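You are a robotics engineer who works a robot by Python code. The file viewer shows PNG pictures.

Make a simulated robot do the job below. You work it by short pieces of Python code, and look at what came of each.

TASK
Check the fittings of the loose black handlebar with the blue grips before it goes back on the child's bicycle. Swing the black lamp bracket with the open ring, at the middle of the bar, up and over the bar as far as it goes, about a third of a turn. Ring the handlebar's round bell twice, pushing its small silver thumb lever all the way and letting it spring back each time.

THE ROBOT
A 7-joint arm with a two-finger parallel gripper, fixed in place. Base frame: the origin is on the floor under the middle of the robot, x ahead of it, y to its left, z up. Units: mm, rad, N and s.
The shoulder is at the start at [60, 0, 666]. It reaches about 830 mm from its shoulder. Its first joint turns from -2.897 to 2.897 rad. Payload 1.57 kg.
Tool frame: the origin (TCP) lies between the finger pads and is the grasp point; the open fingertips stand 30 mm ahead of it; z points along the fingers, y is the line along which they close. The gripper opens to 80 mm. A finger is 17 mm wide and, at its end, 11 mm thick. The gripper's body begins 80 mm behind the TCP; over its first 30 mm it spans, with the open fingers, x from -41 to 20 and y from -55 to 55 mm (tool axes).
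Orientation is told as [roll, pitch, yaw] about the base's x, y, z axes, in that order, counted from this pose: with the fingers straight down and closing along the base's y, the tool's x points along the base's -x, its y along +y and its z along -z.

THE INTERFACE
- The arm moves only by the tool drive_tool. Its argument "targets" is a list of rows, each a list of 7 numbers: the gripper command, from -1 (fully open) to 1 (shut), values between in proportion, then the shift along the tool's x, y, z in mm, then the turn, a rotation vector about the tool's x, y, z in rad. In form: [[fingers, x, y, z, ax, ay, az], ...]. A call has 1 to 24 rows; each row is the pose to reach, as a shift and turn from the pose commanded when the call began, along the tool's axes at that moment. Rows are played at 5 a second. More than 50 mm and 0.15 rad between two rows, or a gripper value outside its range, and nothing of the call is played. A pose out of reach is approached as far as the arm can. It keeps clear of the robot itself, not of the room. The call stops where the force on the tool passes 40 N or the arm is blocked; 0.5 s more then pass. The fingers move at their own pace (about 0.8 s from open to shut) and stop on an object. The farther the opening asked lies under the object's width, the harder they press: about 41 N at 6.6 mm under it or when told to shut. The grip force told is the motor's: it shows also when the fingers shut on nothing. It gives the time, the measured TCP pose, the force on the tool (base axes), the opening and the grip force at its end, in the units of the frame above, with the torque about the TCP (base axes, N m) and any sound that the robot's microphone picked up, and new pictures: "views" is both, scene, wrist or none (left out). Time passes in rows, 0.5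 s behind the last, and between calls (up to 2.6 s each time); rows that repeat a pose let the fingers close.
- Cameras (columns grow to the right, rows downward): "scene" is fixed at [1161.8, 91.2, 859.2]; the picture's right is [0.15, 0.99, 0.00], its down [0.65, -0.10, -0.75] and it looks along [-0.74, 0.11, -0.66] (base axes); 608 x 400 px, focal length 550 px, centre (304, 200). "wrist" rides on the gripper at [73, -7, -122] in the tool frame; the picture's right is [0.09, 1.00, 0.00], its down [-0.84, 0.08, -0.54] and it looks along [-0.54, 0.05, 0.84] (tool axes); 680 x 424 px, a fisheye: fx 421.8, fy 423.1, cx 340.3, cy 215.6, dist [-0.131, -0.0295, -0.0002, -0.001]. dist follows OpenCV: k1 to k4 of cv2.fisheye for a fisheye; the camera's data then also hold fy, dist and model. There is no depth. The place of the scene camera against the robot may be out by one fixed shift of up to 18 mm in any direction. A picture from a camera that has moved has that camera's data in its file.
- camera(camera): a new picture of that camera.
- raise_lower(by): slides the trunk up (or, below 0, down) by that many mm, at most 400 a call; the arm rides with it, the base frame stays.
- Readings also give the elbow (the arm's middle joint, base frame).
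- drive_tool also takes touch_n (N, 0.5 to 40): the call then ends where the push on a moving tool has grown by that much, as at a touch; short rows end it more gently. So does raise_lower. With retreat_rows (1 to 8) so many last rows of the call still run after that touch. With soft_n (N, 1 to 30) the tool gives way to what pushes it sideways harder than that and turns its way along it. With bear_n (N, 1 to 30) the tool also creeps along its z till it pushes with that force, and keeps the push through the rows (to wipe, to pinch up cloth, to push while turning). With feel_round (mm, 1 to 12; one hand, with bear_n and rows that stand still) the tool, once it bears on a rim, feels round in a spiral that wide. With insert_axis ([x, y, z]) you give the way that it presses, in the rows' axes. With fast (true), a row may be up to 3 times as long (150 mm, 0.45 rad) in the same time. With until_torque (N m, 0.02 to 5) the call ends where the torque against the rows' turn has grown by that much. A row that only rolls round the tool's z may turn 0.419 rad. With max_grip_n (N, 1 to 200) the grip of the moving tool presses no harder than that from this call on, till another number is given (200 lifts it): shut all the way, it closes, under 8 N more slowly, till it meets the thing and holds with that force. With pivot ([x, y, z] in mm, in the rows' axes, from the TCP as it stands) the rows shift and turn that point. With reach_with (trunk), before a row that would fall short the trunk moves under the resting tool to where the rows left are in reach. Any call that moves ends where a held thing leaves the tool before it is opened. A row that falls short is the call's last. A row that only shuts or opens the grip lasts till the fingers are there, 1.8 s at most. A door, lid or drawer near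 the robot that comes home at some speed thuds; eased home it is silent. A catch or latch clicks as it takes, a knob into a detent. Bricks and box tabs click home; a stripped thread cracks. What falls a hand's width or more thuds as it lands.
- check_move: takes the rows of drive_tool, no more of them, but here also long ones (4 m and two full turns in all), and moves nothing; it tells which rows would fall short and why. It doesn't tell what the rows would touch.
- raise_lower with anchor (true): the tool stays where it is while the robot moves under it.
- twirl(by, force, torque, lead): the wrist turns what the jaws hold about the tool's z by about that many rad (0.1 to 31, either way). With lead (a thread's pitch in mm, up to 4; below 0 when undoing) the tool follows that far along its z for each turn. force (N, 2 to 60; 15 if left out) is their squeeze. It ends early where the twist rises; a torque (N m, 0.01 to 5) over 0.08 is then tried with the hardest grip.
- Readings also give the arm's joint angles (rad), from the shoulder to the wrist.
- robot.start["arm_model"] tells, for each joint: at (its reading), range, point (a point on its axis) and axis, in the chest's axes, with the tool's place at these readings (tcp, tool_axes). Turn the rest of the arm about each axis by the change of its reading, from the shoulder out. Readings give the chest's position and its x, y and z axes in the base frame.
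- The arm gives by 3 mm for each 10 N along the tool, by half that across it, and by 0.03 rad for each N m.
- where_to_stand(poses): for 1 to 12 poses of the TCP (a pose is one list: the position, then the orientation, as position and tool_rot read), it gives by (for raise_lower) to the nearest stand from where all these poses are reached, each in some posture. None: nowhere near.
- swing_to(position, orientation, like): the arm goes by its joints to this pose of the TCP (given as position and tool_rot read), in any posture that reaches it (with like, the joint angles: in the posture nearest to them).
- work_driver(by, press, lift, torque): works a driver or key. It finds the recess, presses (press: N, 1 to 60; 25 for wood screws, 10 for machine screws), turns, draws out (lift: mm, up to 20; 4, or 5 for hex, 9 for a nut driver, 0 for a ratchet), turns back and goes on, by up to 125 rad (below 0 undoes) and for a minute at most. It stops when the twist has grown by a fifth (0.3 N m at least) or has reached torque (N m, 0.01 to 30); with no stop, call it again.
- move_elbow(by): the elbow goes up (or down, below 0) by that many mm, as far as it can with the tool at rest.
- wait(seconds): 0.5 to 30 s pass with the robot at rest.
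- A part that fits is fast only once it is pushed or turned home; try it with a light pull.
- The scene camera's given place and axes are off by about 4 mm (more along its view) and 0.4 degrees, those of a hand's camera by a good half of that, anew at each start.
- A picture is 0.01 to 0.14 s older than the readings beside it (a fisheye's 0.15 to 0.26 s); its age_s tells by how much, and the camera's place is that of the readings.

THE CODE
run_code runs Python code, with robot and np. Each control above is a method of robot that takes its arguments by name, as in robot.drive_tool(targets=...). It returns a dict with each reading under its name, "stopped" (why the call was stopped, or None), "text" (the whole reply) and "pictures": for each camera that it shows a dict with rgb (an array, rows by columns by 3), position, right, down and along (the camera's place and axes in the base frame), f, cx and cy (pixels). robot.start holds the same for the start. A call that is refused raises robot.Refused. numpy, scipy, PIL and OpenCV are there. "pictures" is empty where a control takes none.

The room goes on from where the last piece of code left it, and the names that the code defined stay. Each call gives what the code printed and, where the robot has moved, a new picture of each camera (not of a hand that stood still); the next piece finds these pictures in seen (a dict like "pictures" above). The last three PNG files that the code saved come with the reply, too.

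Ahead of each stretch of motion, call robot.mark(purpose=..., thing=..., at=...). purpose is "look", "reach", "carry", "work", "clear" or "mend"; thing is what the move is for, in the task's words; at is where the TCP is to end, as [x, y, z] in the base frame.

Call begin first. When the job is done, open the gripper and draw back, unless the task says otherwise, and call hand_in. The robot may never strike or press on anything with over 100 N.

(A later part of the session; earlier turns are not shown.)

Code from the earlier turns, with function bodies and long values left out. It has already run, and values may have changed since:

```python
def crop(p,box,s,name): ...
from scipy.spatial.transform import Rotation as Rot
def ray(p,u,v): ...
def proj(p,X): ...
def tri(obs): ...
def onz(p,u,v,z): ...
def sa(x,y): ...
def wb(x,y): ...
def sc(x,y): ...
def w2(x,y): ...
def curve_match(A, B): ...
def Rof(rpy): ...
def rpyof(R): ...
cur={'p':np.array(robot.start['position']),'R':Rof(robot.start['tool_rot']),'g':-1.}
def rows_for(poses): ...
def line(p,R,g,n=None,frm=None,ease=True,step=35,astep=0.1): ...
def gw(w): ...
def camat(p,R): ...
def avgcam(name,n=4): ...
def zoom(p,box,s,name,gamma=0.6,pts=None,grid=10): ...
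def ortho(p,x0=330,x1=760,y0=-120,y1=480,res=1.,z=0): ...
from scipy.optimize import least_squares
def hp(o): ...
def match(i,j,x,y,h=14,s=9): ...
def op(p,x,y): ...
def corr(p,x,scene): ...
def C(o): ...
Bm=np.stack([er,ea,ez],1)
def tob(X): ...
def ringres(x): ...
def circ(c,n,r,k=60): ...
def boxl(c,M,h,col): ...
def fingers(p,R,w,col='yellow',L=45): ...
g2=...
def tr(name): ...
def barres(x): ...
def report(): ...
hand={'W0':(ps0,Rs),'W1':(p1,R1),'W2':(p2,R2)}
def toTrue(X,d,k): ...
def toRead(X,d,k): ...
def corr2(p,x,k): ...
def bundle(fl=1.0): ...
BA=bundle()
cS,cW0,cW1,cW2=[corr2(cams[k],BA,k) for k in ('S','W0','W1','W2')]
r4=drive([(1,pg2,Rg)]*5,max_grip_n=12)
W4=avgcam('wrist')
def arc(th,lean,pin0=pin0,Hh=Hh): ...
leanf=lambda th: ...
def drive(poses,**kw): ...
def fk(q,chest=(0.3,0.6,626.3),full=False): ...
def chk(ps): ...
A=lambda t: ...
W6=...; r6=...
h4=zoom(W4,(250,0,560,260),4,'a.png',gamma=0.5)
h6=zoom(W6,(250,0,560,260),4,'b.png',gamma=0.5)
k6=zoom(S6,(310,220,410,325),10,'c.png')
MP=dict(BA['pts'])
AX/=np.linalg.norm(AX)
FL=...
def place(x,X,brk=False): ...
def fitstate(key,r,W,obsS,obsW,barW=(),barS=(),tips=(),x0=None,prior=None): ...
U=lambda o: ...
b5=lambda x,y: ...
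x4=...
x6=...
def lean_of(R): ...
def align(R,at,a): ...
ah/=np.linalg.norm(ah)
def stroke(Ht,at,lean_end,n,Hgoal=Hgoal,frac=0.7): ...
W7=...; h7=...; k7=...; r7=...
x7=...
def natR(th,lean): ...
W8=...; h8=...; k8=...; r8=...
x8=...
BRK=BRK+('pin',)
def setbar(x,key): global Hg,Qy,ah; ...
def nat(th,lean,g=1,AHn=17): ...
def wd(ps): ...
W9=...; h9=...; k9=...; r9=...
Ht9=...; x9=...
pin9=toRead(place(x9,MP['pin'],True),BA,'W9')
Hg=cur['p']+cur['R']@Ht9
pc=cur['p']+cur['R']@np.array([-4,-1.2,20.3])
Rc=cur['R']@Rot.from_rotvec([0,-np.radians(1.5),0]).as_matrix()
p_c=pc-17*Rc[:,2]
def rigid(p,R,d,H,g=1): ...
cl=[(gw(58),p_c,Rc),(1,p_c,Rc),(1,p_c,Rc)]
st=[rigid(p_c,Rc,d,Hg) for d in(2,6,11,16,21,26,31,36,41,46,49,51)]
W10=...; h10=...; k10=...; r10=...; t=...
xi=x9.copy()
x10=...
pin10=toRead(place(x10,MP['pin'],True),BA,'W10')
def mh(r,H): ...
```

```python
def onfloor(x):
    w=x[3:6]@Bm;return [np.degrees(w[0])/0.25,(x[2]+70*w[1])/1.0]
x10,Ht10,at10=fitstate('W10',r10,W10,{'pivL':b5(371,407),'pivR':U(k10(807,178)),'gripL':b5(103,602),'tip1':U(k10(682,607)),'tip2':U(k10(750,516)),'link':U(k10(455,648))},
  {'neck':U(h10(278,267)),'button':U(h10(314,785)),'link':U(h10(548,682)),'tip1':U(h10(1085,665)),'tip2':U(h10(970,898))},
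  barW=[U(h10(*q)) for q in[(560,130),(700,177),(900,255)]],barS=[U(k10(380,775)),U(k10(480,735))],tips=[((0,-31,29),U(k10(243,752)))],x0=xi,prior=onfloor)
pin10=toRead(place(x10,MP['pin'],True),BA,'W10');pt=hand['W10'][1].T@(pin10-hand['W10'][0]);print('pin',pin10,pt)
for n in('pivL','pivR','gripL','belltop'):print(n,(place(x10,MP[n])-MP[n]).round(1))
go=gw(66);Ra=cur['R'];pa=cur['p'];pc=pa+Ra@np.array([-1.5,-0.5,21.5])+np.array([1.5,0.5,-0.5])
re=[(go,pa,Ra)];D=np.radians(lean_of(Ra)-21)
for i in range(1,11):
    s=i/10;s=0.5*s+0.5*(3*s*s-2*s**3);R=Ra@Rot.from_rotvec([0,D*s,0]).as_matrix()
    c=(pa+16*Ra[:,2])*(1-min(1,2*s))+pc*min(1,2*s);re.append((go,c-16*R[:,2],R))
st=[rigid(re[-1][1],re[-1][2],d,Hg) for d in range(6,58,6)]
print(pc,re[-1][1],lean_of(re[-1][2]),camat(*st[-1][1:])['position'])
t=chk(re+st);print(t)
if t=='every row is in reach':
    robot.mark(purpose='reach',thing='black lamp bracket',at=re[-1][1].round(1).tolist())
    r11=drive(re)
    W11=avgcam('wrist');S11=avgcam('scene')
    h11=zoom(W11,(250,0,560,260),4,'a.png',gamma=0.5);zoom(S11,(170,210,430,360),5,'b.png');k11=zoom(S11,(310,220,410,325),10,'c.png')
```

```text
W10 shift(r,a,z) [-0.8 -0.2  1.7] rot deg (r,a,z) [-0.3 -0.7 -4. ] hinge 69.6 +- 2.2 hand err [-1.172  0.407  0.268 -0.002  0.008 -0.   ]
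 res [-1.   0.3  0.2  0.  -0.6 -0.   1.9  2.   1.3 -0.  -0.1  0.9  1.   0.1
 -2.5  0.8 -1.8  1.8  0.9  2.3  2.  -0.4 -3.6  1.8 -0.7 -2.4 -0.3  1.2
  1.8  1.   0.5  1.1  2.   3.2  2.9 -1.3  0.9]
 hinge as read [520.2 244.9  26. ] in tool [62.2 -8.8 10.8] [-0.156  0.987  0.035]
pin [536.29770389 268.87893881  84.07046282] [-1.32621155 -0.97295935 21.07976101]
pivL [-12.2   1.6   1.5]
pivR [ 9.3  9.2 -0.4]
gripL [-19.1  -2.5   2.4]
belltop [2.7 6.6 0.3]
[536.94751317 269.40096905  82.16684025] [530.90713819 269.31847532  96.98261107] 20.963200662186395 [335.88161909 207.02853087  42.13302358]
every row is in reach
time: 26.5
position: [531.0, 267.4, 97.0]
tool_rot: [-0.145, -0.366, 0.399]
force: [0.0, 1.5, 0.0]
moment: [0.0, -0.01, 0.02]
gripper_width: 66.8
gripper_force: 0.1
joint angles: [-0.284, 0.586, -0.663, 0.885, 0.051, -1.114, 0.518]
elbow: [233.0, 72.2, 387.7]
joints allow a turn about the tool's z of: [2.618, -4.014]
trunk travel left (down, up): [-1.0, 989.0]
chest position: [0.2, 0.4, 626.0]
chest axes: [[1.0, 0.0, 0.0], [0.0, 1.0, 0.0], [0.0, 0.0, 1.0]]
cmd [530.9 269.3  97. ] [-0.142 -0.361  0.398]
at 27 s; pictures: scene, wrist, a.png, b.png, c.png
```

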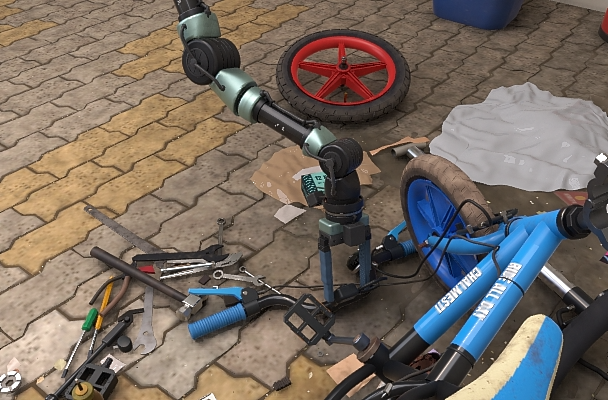

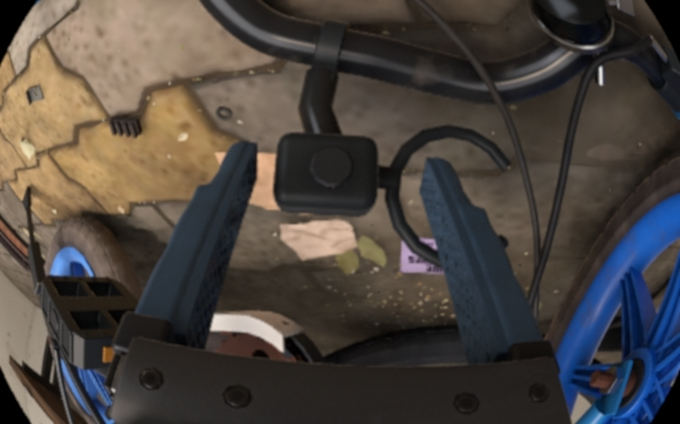

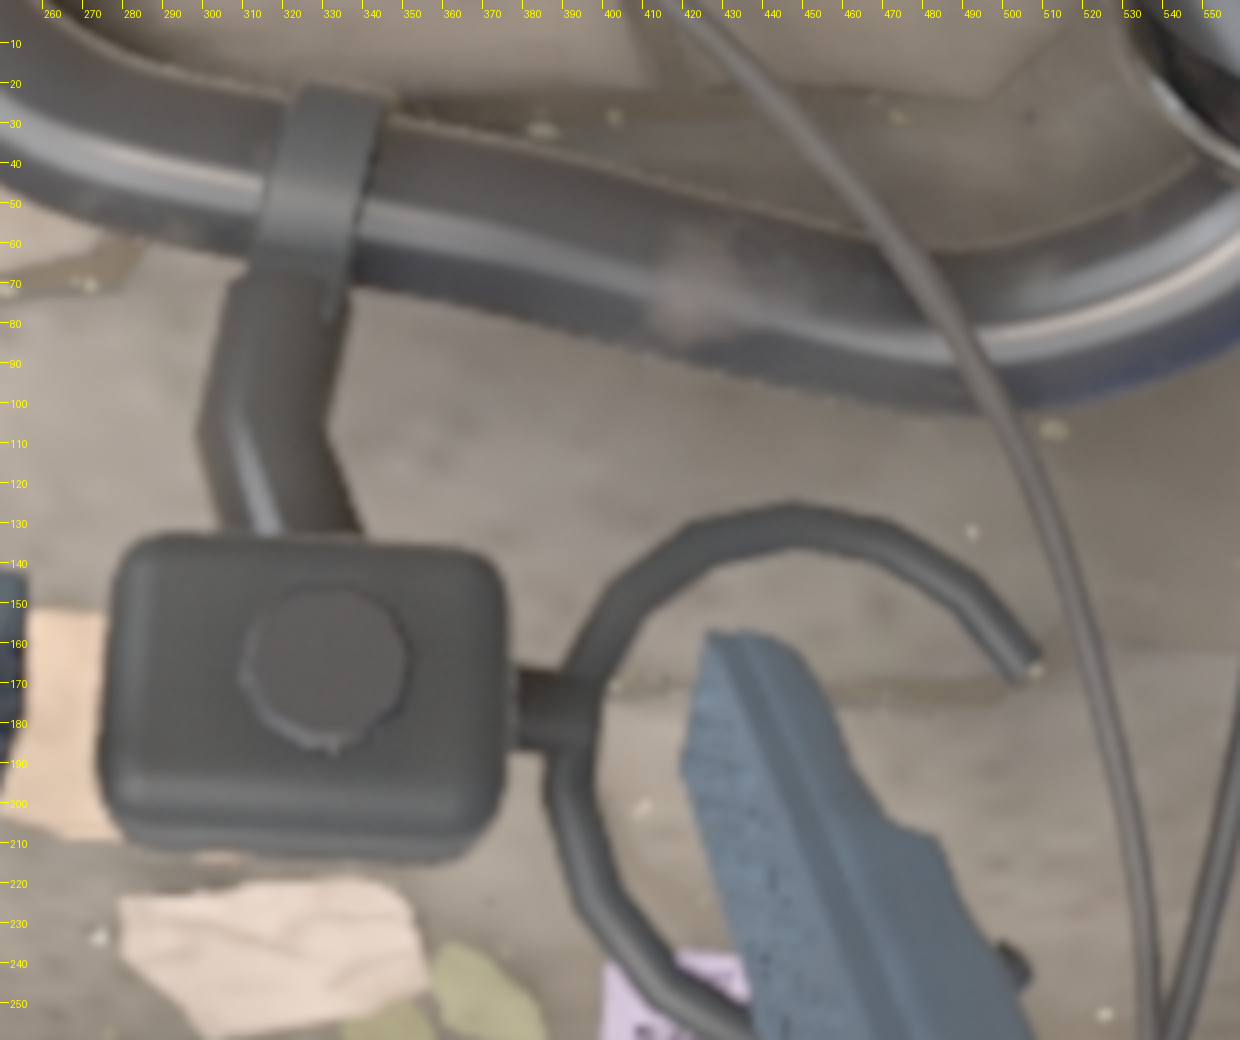

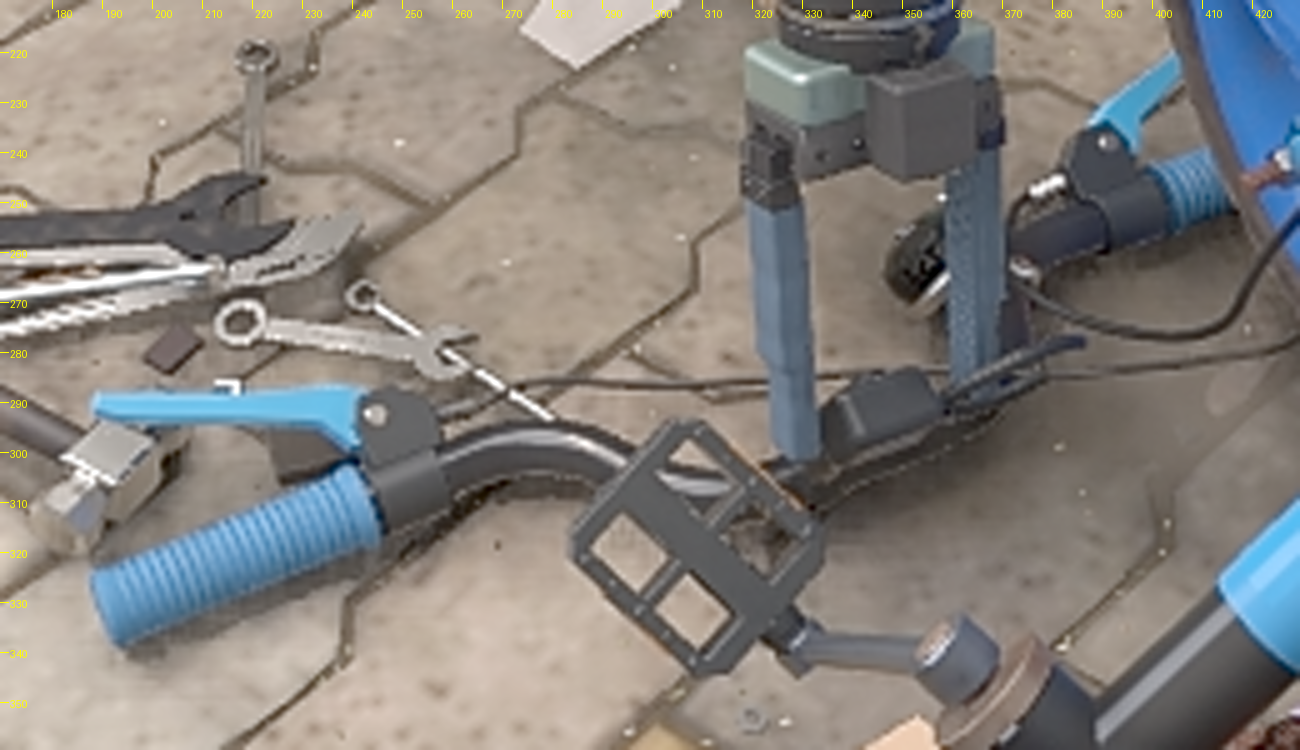

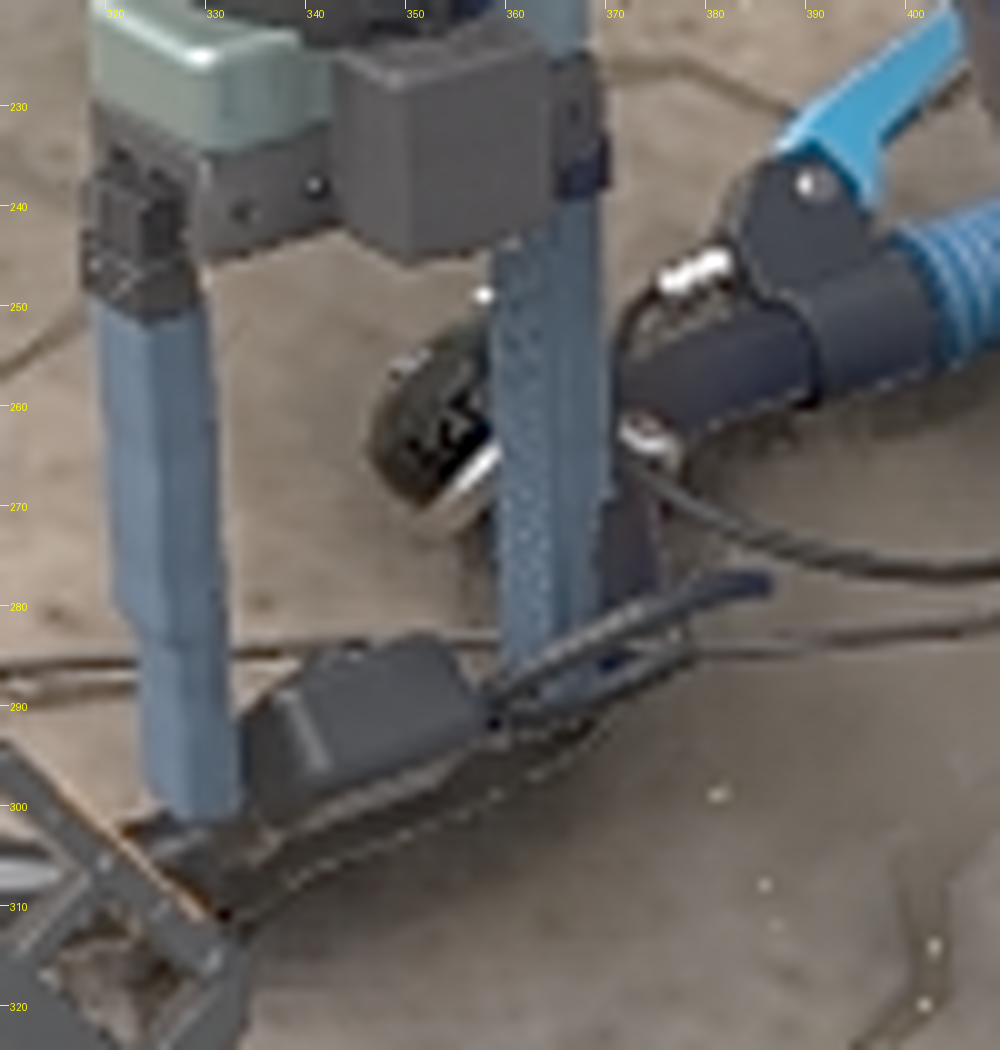

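```python
OBS={}
OBS['W4']=(r4,W4,{'pivL':b5(371,438),'pivR':b5(1079,127),'gripL':b5(108,657),'button':U(g2(460,680)),'tip1':U(g2(718,489)),'tip2':U(g2(838,598))},
  {'neck':U(h4(228,506)),'button':U(h4(313,878)),'link':U(h4(548,722)),'tip1':U(h4(1113,712)),'tip2':U(h4(978,851)),'clamp':U(h4(288,295)),'purple':U(h4(496,928)),'sp1':(99.5,151.5),'sp2':(89,176)},[U(h4(*q)) for q in[(100,266),(450,321),(700,372)]],[],[])
OBS['W6']=(r6,W6,{'pivL':b5(355,407),'pivR':U(k6(718,137)),'belltop':U(k6(326,321)),'gripL':b5(95,608),'button':U(k6(400,722)),'tip1':U(k6(684,610)),'tip2':U(k6(803,658))},
  {'neck':U(h6(225,438)),'button':U(h6(305,875)),'link':U(h6(550,735)),'tip1':U(h6(1118,728)),'tip2':U(h6(994,896)),'clamp':U(h6(288,222)),'purple':U(h6(558,577)),'sp1':(147.5,65),'sp2':(141,86)},[U(h6(*q)) for q in[(100,193),(450,261),(700,317)]],[U(k6(350,638))],[])
OBS['W7']=(r7,W7,{'pivL':b5(366,415),'pivR':U(k7(766,155)),'gripL':b5(102,617),'button':U(k7(408,784)),'tip1':U(k7(706,678)),'tip2':U(k7(818,713))},
  {'button':U(h7(303,850)),'link':U(h7(550,706)),'tip1':U(h7(1122,745)),'tip2':U(h7(977,857)),'clamp':U(h7(308,318))},[U(h7(*q)) for q in[(100,273),(450,345),(700,404)]],[U(k7(350,708))],[((0,-31,29),U(k7(320,953)))])
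OBS['W8']=(r8,W8,{'pivL':b5(368,420),'pivR':U(k8(774,163)),'belltop':U(k8(369,354)),'gripL':b5(102,622),'button':U(k8(418,838)),'tip1':U(k8(708,723)),'tip2':U(k8(822,765))},
  {'button':U(h8(305,862)),'link':U(h8(550,704)),'tip1':U(h8(1115,730)),'tip2':U(h8(966,830)),'clamp':U(h8(322,343))},[U(h8(*q)) for q in[(100,306),(480,374),(700,428)]],[U(k8(350,750))],[((0,-31,29),U(k8(340,1015)))])
OBS['W9']=(r9,W9,{'pivL':b5(369,421),'pivR':U(k9(784,168)),'gripL':b5(103,624),'button':U(k9(418,862)),'tip1':U(k9(714,747)),'tip2':U(k9(825,795))},
  {'neck':U(h9(254,284)),'button':U(h9(302,806)),'link':U(h9(535,718)),'tip1':U(h9(1066,670)),'clamp':U(h9(296,100)),'purple':U(h9(543,957)),'sp1':(135.5,135),'sp2':(127,160.5)},[U(h9(*q)) for q in[(450,127),(700,200)]],[U(k9(370,765))],[])
OBS['W10']=(r10,W10,{'pivL':b5(371,407),'pivR':U(k10(807,178)),'gripL':b5(103,602),'tip1':U(k10(682,607)),'tip2':U(k10(750,516)),'link':U(k10(455,648))},
  {'neck':U(h10(278,267)),'button':U(h10(314,785)),'link':U(h10(548,682)),'tip1':U(h10(1085,665)),'tip2':U(h10(970,898))},[U(h10(*q)) for q in[(560,130),(700,177),(900,255)]],[U(k10(380,775)),U(k10(480,735))],[((0,-31,29),U(k10(243,752)))])
OBS['W11']=(r11,W11,{'pivL':b5(374,413),'pivR':U(k11(816,185)),'belltop':U(k11(407,366)),'gripL':b5(105,610),'tip1':U(k11(692,650)),'tip2':U(k11(768,584)),'link':U(k11(480,710))},
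  {'neck':U(h11(288,272)),'button':U(h11(325,663)),'link':U(h11(542,710)),'tip1':U(h11(1025,668)),'tip2':U(h11(1017,958)),'clamp':U(h11(318,187)),'sp1':(183.5,136.5),'sp2':(174,160)},[U(h11(*q)) for q in[(230,170),(450,215),(600,247),(750,290)]],[U(k11(420,790))],[((0,-37.5,29),U(k11(200,815)))])
xi=x10.copy()
x11,Ht11,at11=fitstate('W11',*OBS['W11'],x0=xi,prior=onfloor)
XS={'W4':x4,'W6':x6,'W7':x7,'W8':x8,'W9':x9,'W10':x10,'W11':x11}
MP0={k:v.copy() for k,v in MP.items()};free=['neck','button','link','tip1','tip2']
def stres(key,x,M):
    r,W,obsS,obsW,barW,barS,tips=OBS[key]
    pt=lambda n: FL[n] if n in FL else place(x,M[n],n in BRK)
    d={'g':BA['g'],key:x[7:13]};cw=corr2(W,d,key);o=[x[7:10]/1.2,(x[10:13]-np.array([-0.002,0.01,0]))/0.007]
    for n,v in obsS.items():o.append((proj(cS,pt(n))[0]-v)/(1.2 if n=='gripL' else 0.5))
    for n,v in obsW.items():o.append((proj(cw,pt(n))[0]-v)/1.5)
    for X,v in tips:o.append((proj(cS,toTrue(hand[key][0]+hand[key][1]@X,d,key))[0]-v)/1.0)
    P=place(x,MP['clamp']);a=Rot.from_rotvec(x[3:6]).apply(AX)
    for c,L,sg in((cw,barW,0.8),(cS,barS,1.5)):
        for v in L:
            oo,dd=ray(c,*v);o.append([(oo-P)@np.cross(dd,a)/np.linalg.norm(np.cross(dd,a))/sg])
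    if key in('W4','W9','W11'):o.append(onfloor(x));o.append([x[2]/1.0])
    return np.concatenate(o)
def jres(v):
    M=dict(MP0);o=[v[:15]/1.2]
    for i,n in enumerate(free):M[n]=MP0[n]+v[3*i:3*i+3]
    for i,k in enumerate(XS):o.append(stres(k,v[15+13*i:28+13*i],M))
    return np.concatenate(o)
s=least_squares(jres,np.concatenate([np.zeros(15),*XS.values()]),loss='soft_l1',f_scale=1.5,x_scale='jac',max_nfev=25)
for i,n in enumerate(free):MP[n]=MP0[n]+s.x[3*i:3*i+3];print(n,s.x[3*i:3*i+3].round(1))
print('rms',np.sqrt((s.fun**2).mean()),[np.degrees(s.x[21+13*i]).round(1) for i in range(len(XS))])
x11,Ht11,at11=fitstate('W11',*OBS['W11'],x0=s.x[-13:],prior=lambda x:np.r_[onfloor(x),x[2]/1.0])
for n in('pin','link'):
    q=toRead(place(x11,MP[n],True),BA,'W11');print(n,q,hand['W11'][1].T@(q-hand['W11'][0]))
```

```text
W11 shift(r,a,z) [ 1.3 -0.6 -1.5] rot deg (r,a,z) [-0.3  2.2 -4.1] hinge 65.5 +- 1.6 hand err [ 0.508  0.276  0.298 -0.003 -0.003 -0.003]
 res [ 0.4  0.2  0.2 -0.1 -2.1 -0.5  1.7  1.3  1.2  0.1 -0.5  0.7 -0.3  0.2
  1.7 -0.1 -1.2 -0.2 -2.8  0.5 -0.2  5.   1.6 -0.7 -3.9  1.   0.  -0.5
 -0.6  0.1  1.4 -0.2  0.5  1.8 -2.2 -0.6 -0.1 -0.   0.2  0.7  0.2  0.5
  5.3 -1.1  1.1]
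 hinge as read [519.1 246.2  20.7] in tool [45.2 -5.5 65.8] [-0.101  0.99  -0.101]
neck [-2.  -1.1  2. ]
button [ 0.4 -0.1 -0.1]
link [-2.1  1.6 -0.2]
tip1 [ 0.  -0.2  0.7]
tip2 [-1.4  1.  -0.5]
rms 0.8002602586581454 [np.float64(0.2), np.float64(2.5), np.float64(19.7), np.float64(24.8), np.float64(24.3), np.float64(70.9), np.float64(64.3)]
W11 shift(r,a,z) [ 1.3 -1.  -1. ] rot deg (r,a,z) [-0.2  1.8 -4.3] hinge 65.0 +- 1.5 hand err [ 0.628  0.073  0.582 -0.003 -0.003 -0.002]
 res [ 0.5  0.1  0.5 -0.2 -2.1 -0.3  1.2  1.1  1.3  0.3 -0.6  0.8 -0.5  0.
  1.  -0.7 -0.3  0.1 -1.6  0.3 -0.3  0.7  0.2  0.1 -0.8  0.2 -0.4 -0.2
  0.3  0.   1.1 -0.2  0.7  1.5 -2.  -0.8 -0.2 -0.   0.2  0.4 -0.1  0.1
  5.6 -0.7  1.2 -1. ]
 hinge as read [519.1 246.   21. ] in tool [45.2 -5.7 65.6] [-0.106  0.989 -0.101]
pin [542.61395367 271.74070186  75.69101304] [-3.94139348  3.00878511 24.14976537]
link [534.97295282 287.36873482  69.89750015] [-0.96284163 20.92701704 26.64982395]
at 27 s; pictures: none, as the robot has not moved
```

```python
setbar(x11,'W11')
Hg=cur['p']+cur['R']@Ht11+np.array([0,-0.8,0.5])
pc=cur['p']+cur['R']@np.array([-3,1.8,24.3])
Rc=cur['R']@Rot.from_rotvec([0,np.radians(6),0]).as_matrix();p_c=pc-15*Rc[:,2]
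print(Hg,lean_of(Rc),wd((0,p_c,Rc)),Rc.T@ah)
cl=line(p_c,Rc,gw(63),n=2)+[(1,p_c,Rc),(1,p_c,Rc)]
def rig2(d):
    g,p,R=rigid(p_c,Rc,d,Hg);Q=Rot.from_rotvec([0,0,np.radians(2.5)*min(1,d/45)]).as_matrix();return (1,Hg+Q@(p-Hg),Q@R)
st=[rig2(d) for d in(2,6,11,16,21,26,31,36,41,45,49,52,55,57,59)]
print(camat(*st[-1][1:])['position'],lean_of(st[-1][2]))
t=chk(cl+st);print(t)
if t=='every row is in reach':
    ra=drive(cl)
    t=chk(st);print(t)
    if t=='every row is in reach' and 45<ra['gripper_width']<60 and np.linalg.norm(ra['force'])<8:
        robot.mark(purpose='work',thing='black lamp bracket',at=st[-1][1].round(1).tolist())
        r12=drive(st,touch_n=12,until_torque=0.6)
    W12=avgcam('wrist');S12=avgcam('scene')
    h12=zoom(W12,(250,0,560,260),4,'a.png',gamma=0.5);zoom(S12,(170,210,430,360),5,'b.png');k12=zoom(S12,(310,220,410,325),10,'c.png')
```

```text
[518.6000856  247.17273849  21.50385177] 14.913405394025368 593.4170498457772 [-0.0967454   0.98911558 -0.11086339]
[338.49357146 206.04298242  42.52121916] 74.38565373443005
every row is in reach
time: 28.2
position: [538.1, 271.1, 90.3]
tool_rot: [-0.132, -0.263, 0.383]
force: [1.0, -3.0, 3.0]
mean force: [1.08, -3.15, 2.65]
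moment: [0.36, 0.21, 0.03]
gripper_width: 53.7
gripper_force: 40.8
joint angles: [-0.394, 0.749, -0.613, 0.583, 0.18, -1.072, 0.464]
elbow: [258.7, 102.0, 419.6]
joints allow a turn about the tool's z of: [2.618, -3.665]
trunk travel left (down, up): [-1.0, 989.0]
chest position: [0.1, 0.4, 626.1]
chest axes: [[1.0, 0.0, 0.0002], [0.0, 1.0, 0.0001], [-0.0002, -0.0001, 1.0]]
cmd [537.8 272.7  89.7] [-0.137 -0.258  0.382]
every row is in reach
time: 32.0
position: [471.2, 249.7, 79.1]
tool_rot: [-0.472, -1.281, 0.699]
force: [2.4, 0.8, 1.6]
moment: [0.03, -0.16, -0.03]
gripper_width: 52.9
gripper_force: 37.0
joint angles: [-0.131, 0.103, -0.803, 0.902, -1.82, -0.691, 2.066]
elbow: [109.7, 27.6, 332.9]
joints allow a turn about the tool's z of: [0.873, -5.061]
trunk travel left (down, up): [-1.0, 989.0]
chest position: [0.1, 0.4, 626.1]
chest axes: [[1.0, 0.0, 0.0003], [0.0, 1.0, 0.0001], [-0.0003, -0.0001, 1.0]]
cmd [469.6 250.9  78.5] [-0.434 -1.273  0.662]
at 32 s; pictures: scene, wrist, a.png, b.png, c.png
```

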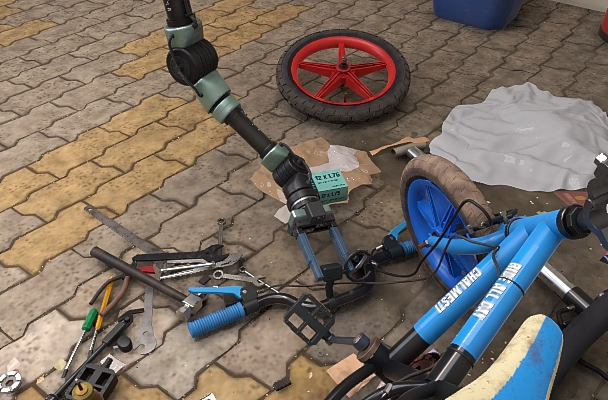

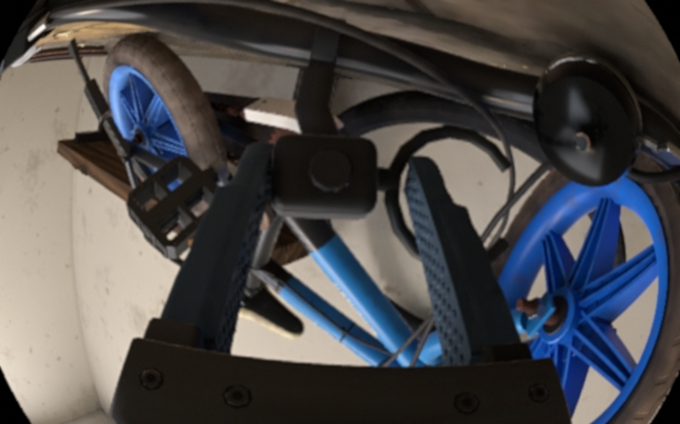

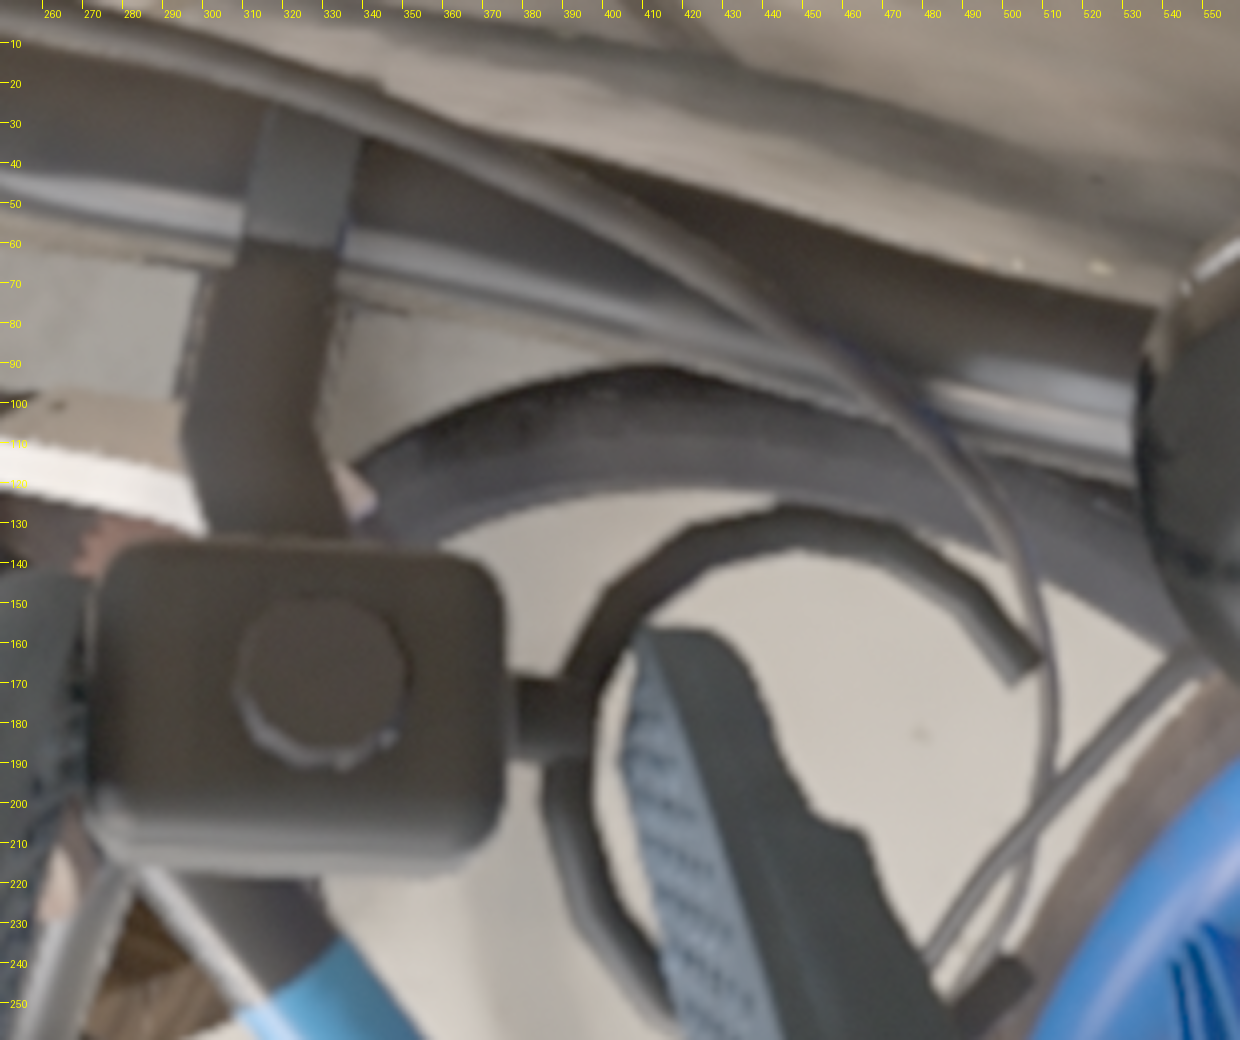

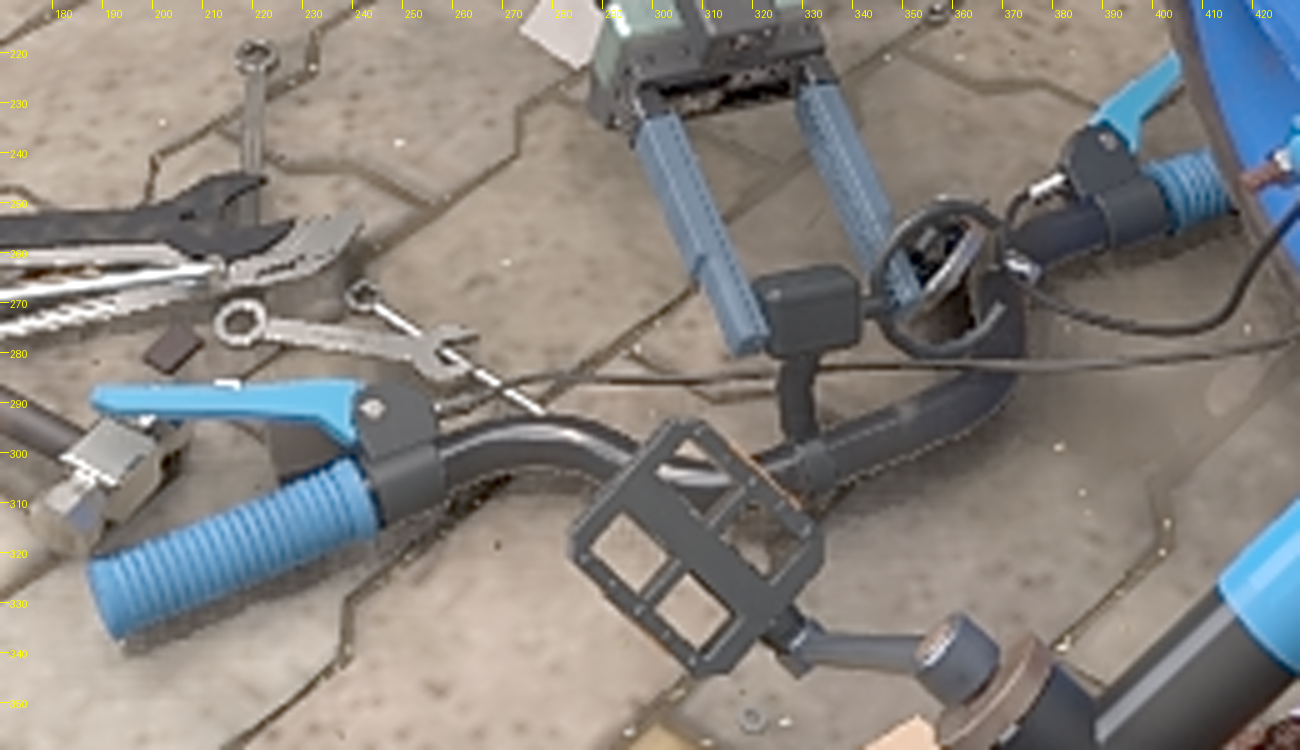

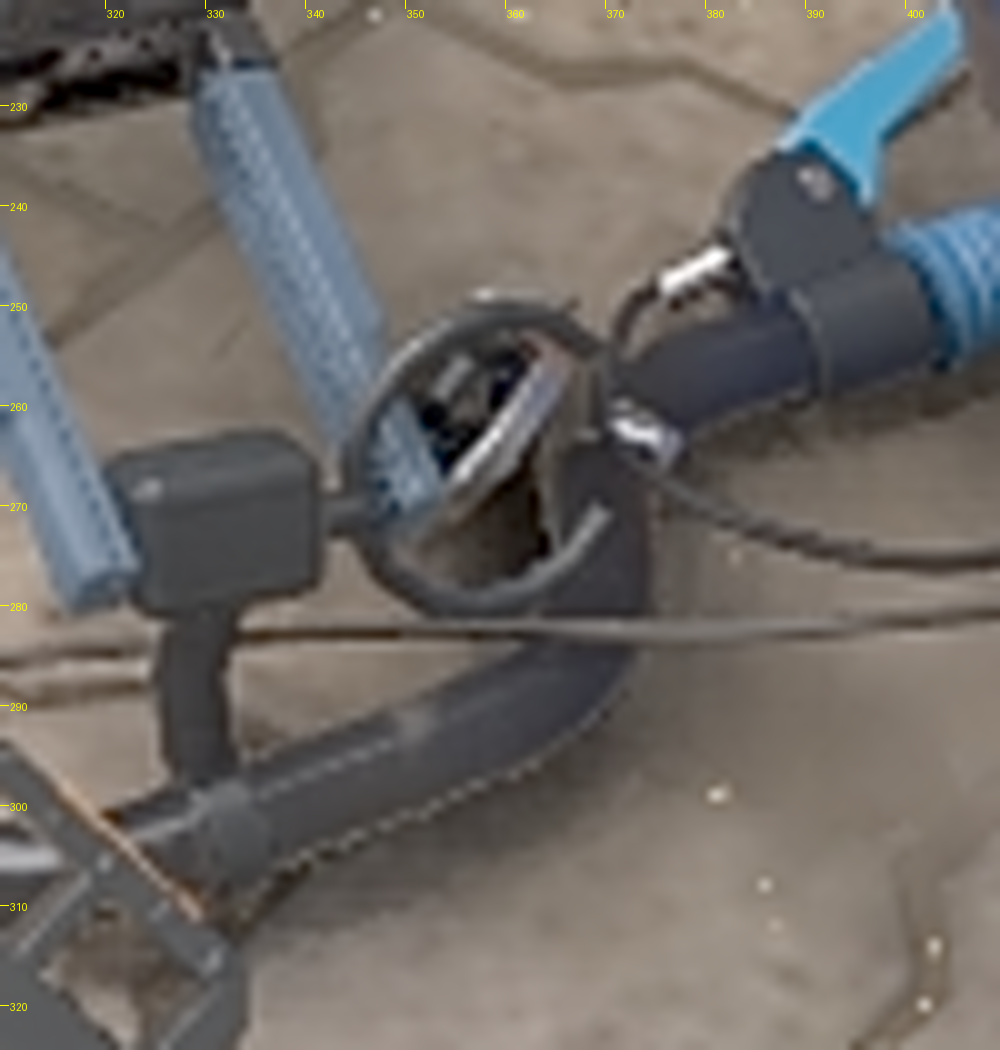

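```python
xi=x11.copy();xi[6]=2.0
OBS['W12']=(r12,W12,{'pivL':b5(372,408),'pivR':U(k12(812,181)),'gripL':b5(103,602),'tip1':U(k12(601,510)),'tip2':U(k12(608,360)),'link':U(k12(333,516)),'clamp':U(k12(230,836))},
  {'button':U(h12(320,680)),'link':U(h12(540,716)),'tip1':U(h12(1025,670)),'tip2':U(h12(1020,970)),'clamp':U(h12(303,184))},[U(h12(*q)) for q in[(450,222),(600,258),(750,298)]],[U(k12(330,787)),U(k12(450,738))],[((0,-31,29),U(k12(100,590)))])
x12,Ht12,at12=fitstate('W12',*OBS['W12'],x0=xi,prior=onfloor)
for n in('pin','link'):
    q=toRead(place(x12,MP[n],True),BA,'W12');print(n,q,hand['W12'][1].T@(q-hand['W12'][0]))
print(mh(r12,Hg),mh(ra,Hg))
```

```text
W12 shift(r,a,z) [-1.8 -0.9 -2.1] rot deg (r,a,z) [-0.1  2.  -4.4] hinge 117.7 +- 1.3 hand err [-1.616 -0.062  0.416 -0.002  0.015 -0.001]
 res [-1.3 -0.1  0.3  0.   0.4 -0.1  0.8  1.   0.9  0.  -0.7  0.2  0.4  1.
 -3.9 -1.9  0.5 -0.9 -3.2 -0.8  0.6  0.4 -1.1  1.5 -0.8  0.4  0.1 -0.4
  0.6  0.3  1.   1.9  1.   1.   0.9 -0.2 -1.1 -0.5  0.3]
 hinge as read [520.8 244.4  24.3] in tool [42.7 -9.8 59.8] [-0.109  0.992 -0.066]
pin [490.51682696 254.94104263  80.66235734] [-6.68630778  0.21196776 18.92875194]
link [488.5584339  272.18055996  74.73371175] [-3.74633839 18.03836232 22.05306578]
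[ 0.01  0.06 -0.07] [ 0.67 -0.02 -0.05]
at 32 s; pictures: none, as the robot has not moved
```

```python
setbar(x12,'W12')
Hg=cur['p']+cur['R']@Ht12;pa,Ra=cur['p'].copy(),cur['R'].copy();pv=np.array([-3,0,19.5]);pc=pa+Ra@pv
def onward(d,l,dz):
    Q=Rot.from_rotvec(-ah*np.radians(d)).as_matrix();R=Q@Ra@Rot.from_rotvec([0,np.radians(d-l),0]).as_matrix()
    return (1,Hg+Q@(pc-Hg)-R@pv-np.array([0,0,dz]),R)
st=[onward(d,min(2.0,d/2),min(2.5,d/2)) for d in(1.5,3,4.5,6,7.5,9,10.5,12)]
print(camat(*st[-1][1:])['position'],st[-1][1]-pa)
t=chk(st);print(t)
if t=='every row is in reach':
    robot.mark(purpose='work',thing='black lamp bracket',at=st[-1][1].round(1).tolist())
    r13=drive(st,touch_n=9)
    W13=avgcam('wrist');S13=avgcam('scene')
    h13=zoom(W13,(250,0,560,260),4,'a.png',gamma=0.5);zoom(S13,(170,210,430,360),5,'b.png');k13=zoom(S13,(310,220,410,325),10,'c.png')
    print(mh(r13,Hg))
```

```text
[328.61826847 206.92297722  27.69890857] [-10.23910937  -2.52294534  -9.77520012]
every row is in reach
time: 34.0
position: [462.5, 247.9, 73.4]
tool_rot: [-0.547, -1.32, 0.751]
force: [3.2, -0.5, 6.8]
moment: [-0.09, -0.3, -0.15]
gripper_width: 52.8
gripper_force: 35.6
joint angles: [-0.202, 0.147, -0.84, 0.787, -1.826, -0.817, 2.185]
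elbow: [119.2, 38.3, 331.8]
joints allow a turn about the tool's z of: [0.698, -5.061]
trunk travel left (down, up): [-1.0, 989.0]
chest position: [0.0, 0.3, 626.1]
chest axes: [[1.0, 0.0, 0.0006], [0.0, 1.0, 0.0002], [-0.0006, -0.0002, 1.0]]
cmd [459.3 248.3  68.7] [-0.456 -1.31   0.662]
[ 0.04  0.25 -0.13]
at 34 s; pictures: scene, wrist, a.png, b.png, c.png
```

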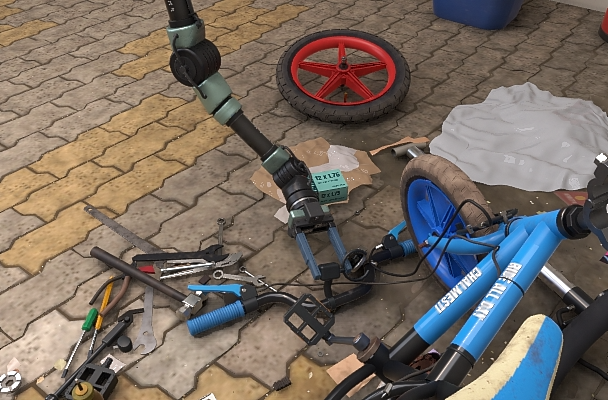

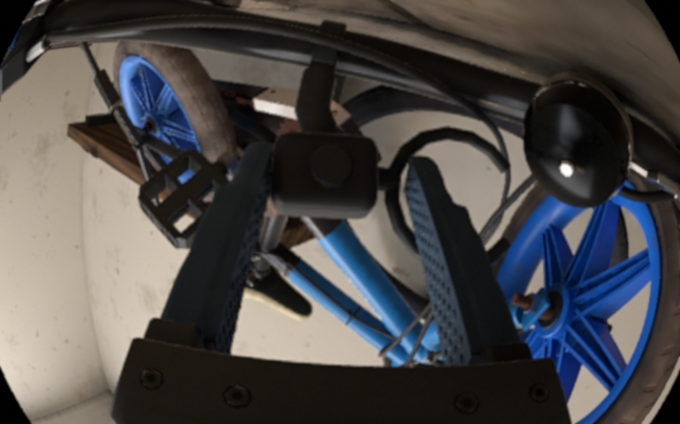

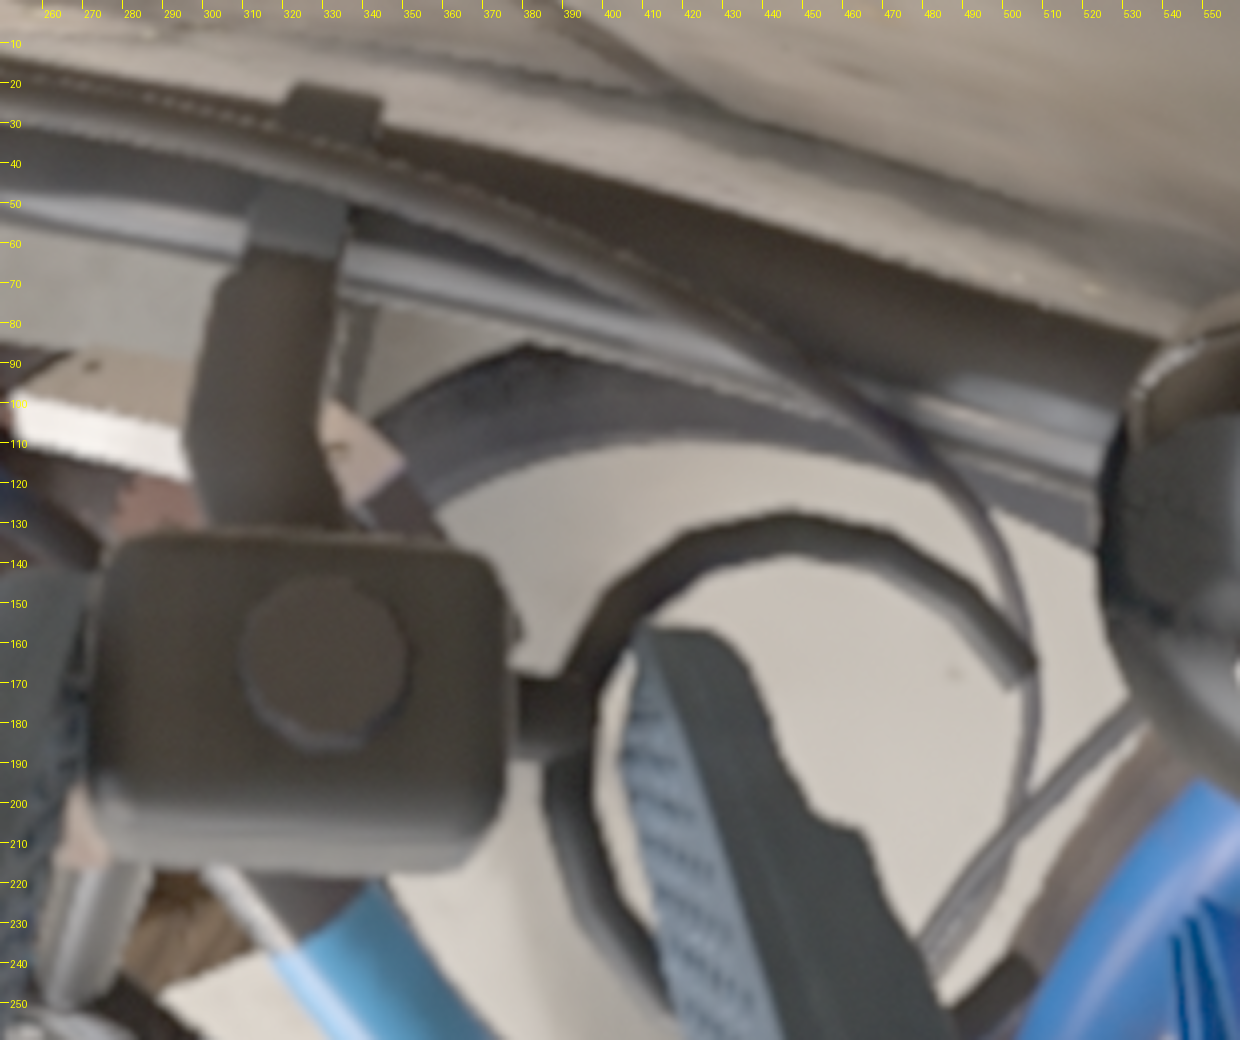

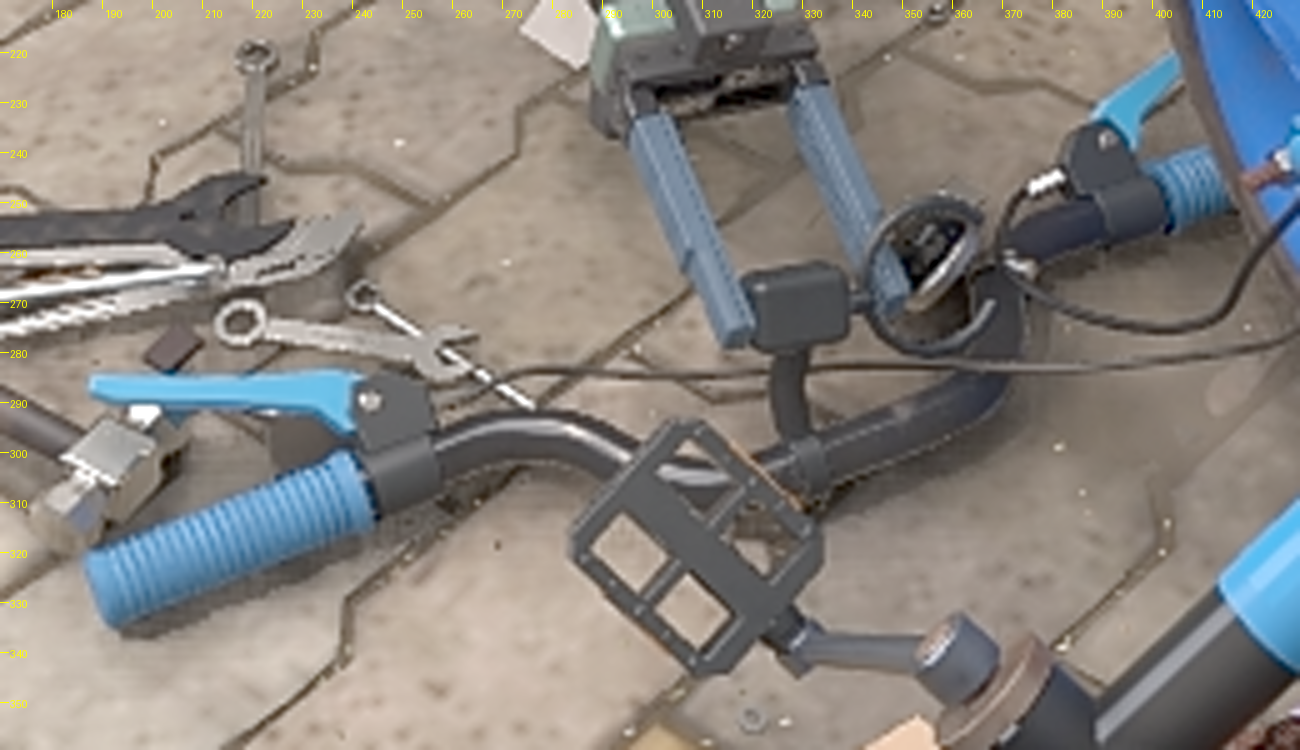

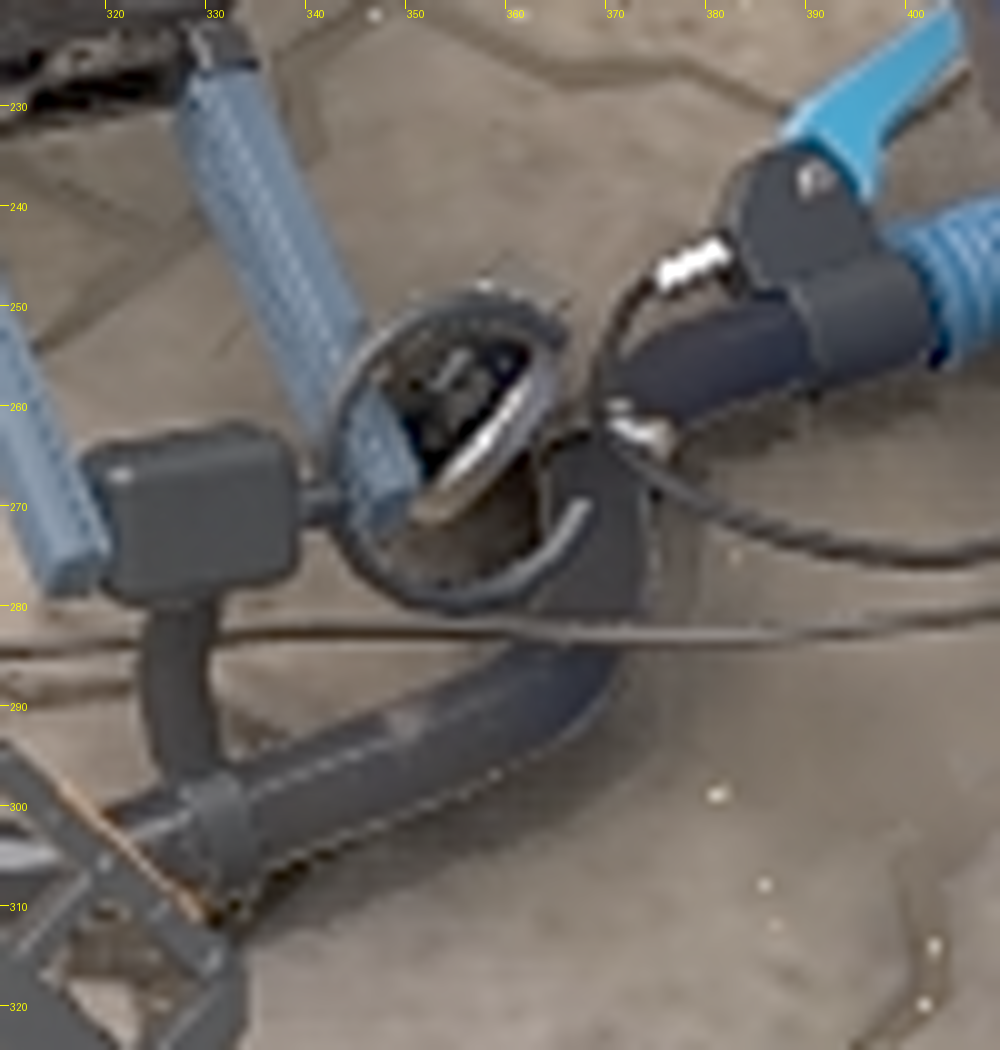

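```python
OBS['W13']=(r13,W13,{'pivL':b5(370,400),'pivR':U(k13(815,179)),'gripL':b5(101,592),'tip1':U(k13(582,501)),'tip2':U(k13(567,342)),'link':U(k13(312,503)),'clamp':U(k13(221,831))},
  {'button':U(h13(324,660)),'link':U(h13(542,717)),'tip1':U(h13(1020,673)),'tip2':U(h13(1025,972)),'clamp':U(h13(310,190))},[U(h13(*q)) for q in[(450,232),(600,270),(750,313)]],[U(k13(330,782)),U(k13(450,733))],[((0,-31,29),U(k13(72,575)))])
x13,Ht13,at13=fitstate('W13',*OBS['W13'],x0=x12,prior=onfloor)
for n in('pin','link'):
    q=toRead(place(x13,MP[n],True),BA,'W13');print(n,q,hand['W13'][1].T@(q-hand['W13'][0]))
for k,r,x in(('W6',r6,x6),('W7',r7,x7),('W8',r8,x8),('W10',r10,x10),('W12',r12,x12),('W13',r13,x13)):
    print(k,mh(r,toRead(place(x,MP['clamp']),BA,k)))
c=robot.camera(camera='wrist');print(c['text'],c.keys())
```

```text
W13 shift(r,a,z) [-5.2 -0.6 -4.9] rot deg (r,a,z) [ 0.  4. -5.] hinge 126.8 +- 1.3 hand err [-1.871 -0.164  1.264 -0.005  0.006  0.   ]
 res [-1.6 -0.1  1.1 -0.4 -0.9  0.1  0.9  1.   0.6 -0.4 -0.8 -0.1  0.6  1.3
 -1.2 -0.5  0.  -0.8 -3.1 -0.6  0.3  0.5 -1.2  0.8  0.1  0.6  0.6 -0.8
  0.   1.5  1.6  0.5  0.5  0.8  1.  -0.1 -1.2  0.1 -0.1]
 hinge as read [516.7 243.6  18.3] in tool [44.2 -8.7 62.9] [-0.114  0.991 -0.076]
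pin [480.44570773 252.39941557  71.4184347 ] [-2.09806626  0.76289236 18.47257103]
link [479.30523374 269.86953994  65.97057516] [ 0.42773795 18.62461321 21.75347656]
W6 [ 0.27  0.08 -0.15]
W7 [-0.26  0.17  0.07]
W8 [-0.23 -0.06  0.28]
W10 [-0.3   0.02  0.26]
W12 [ 0.01  0.05 -0.08]
W13 [ 0.06  0.24 -0.13]
taken dict_keys(['stopped', 'text', 'taken', 'pictures'])
at 34 s; pictures: none, as the robot has not moved
```

```python
pa,Ra=cur['p'].copy(),cur['R'].copy();pc=pa+Ra@pv
Rn=Ra@Rot.from_rotvec([0,np.radians(1.5),0]).as_matrix();pn=pc+np.array([0.5,0,-3.0])-Rn@pv
st=line(pn,Rn,1,n=3)+[(1,pn,Rn)]*3
t=chk(st);print(t)
if t=='every row is in reach':
    r14=drive(st,touch_n=12,max_grip_n=20)
    W14=avgcam('wrist');S14=avgcam('scene')
    h14=zoom(W14,(250,0,560,260),4,'a.png',gamma=0.5);zoom(S14,(170,210,430,360),5,'b.png');k14=zoom(S14,(310,220,410,325),10,'c.png')
    print(mh(r14,np.array([517,244,20.])))
```

```text
every row is in reach
time: 35.4
position: [462.6, 248.1, 73.5]
tool_rot: [-0.519, -1.312, 0.725]
force: [-1.6, -3.6, 14.7]
mean force: [-0.96, -2.21, 14.31]
moment: [-0.14, -0.44, 0.1]
gripper_width: 53.2
gripper_force: 21.1
joint angles: [-0.194, 0.136, -0.833, 0.808, -1.817, -0.799, 2.161]
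elbow: [115.0, 32.7, 330.9]
joints allow a turn about the tool's z of: [0.873, -5.061]
trunk travel left (down, up): [-1.0, 989.0]
chest position: [-0.2, 0.2, 626.1]
chest axes: [[1.0, 0.0, 0.0012], [0.0, 1.0, 0.0005], [-0.0012, -0.0005, 1.0]]
cmd [459.9 248.4  66.2] [-0.416 -1.286  0.621]
[0.2  0.21 0.3 ]
at 35 s; pictures: scene, wrist, a.png, b.png, c.png
```

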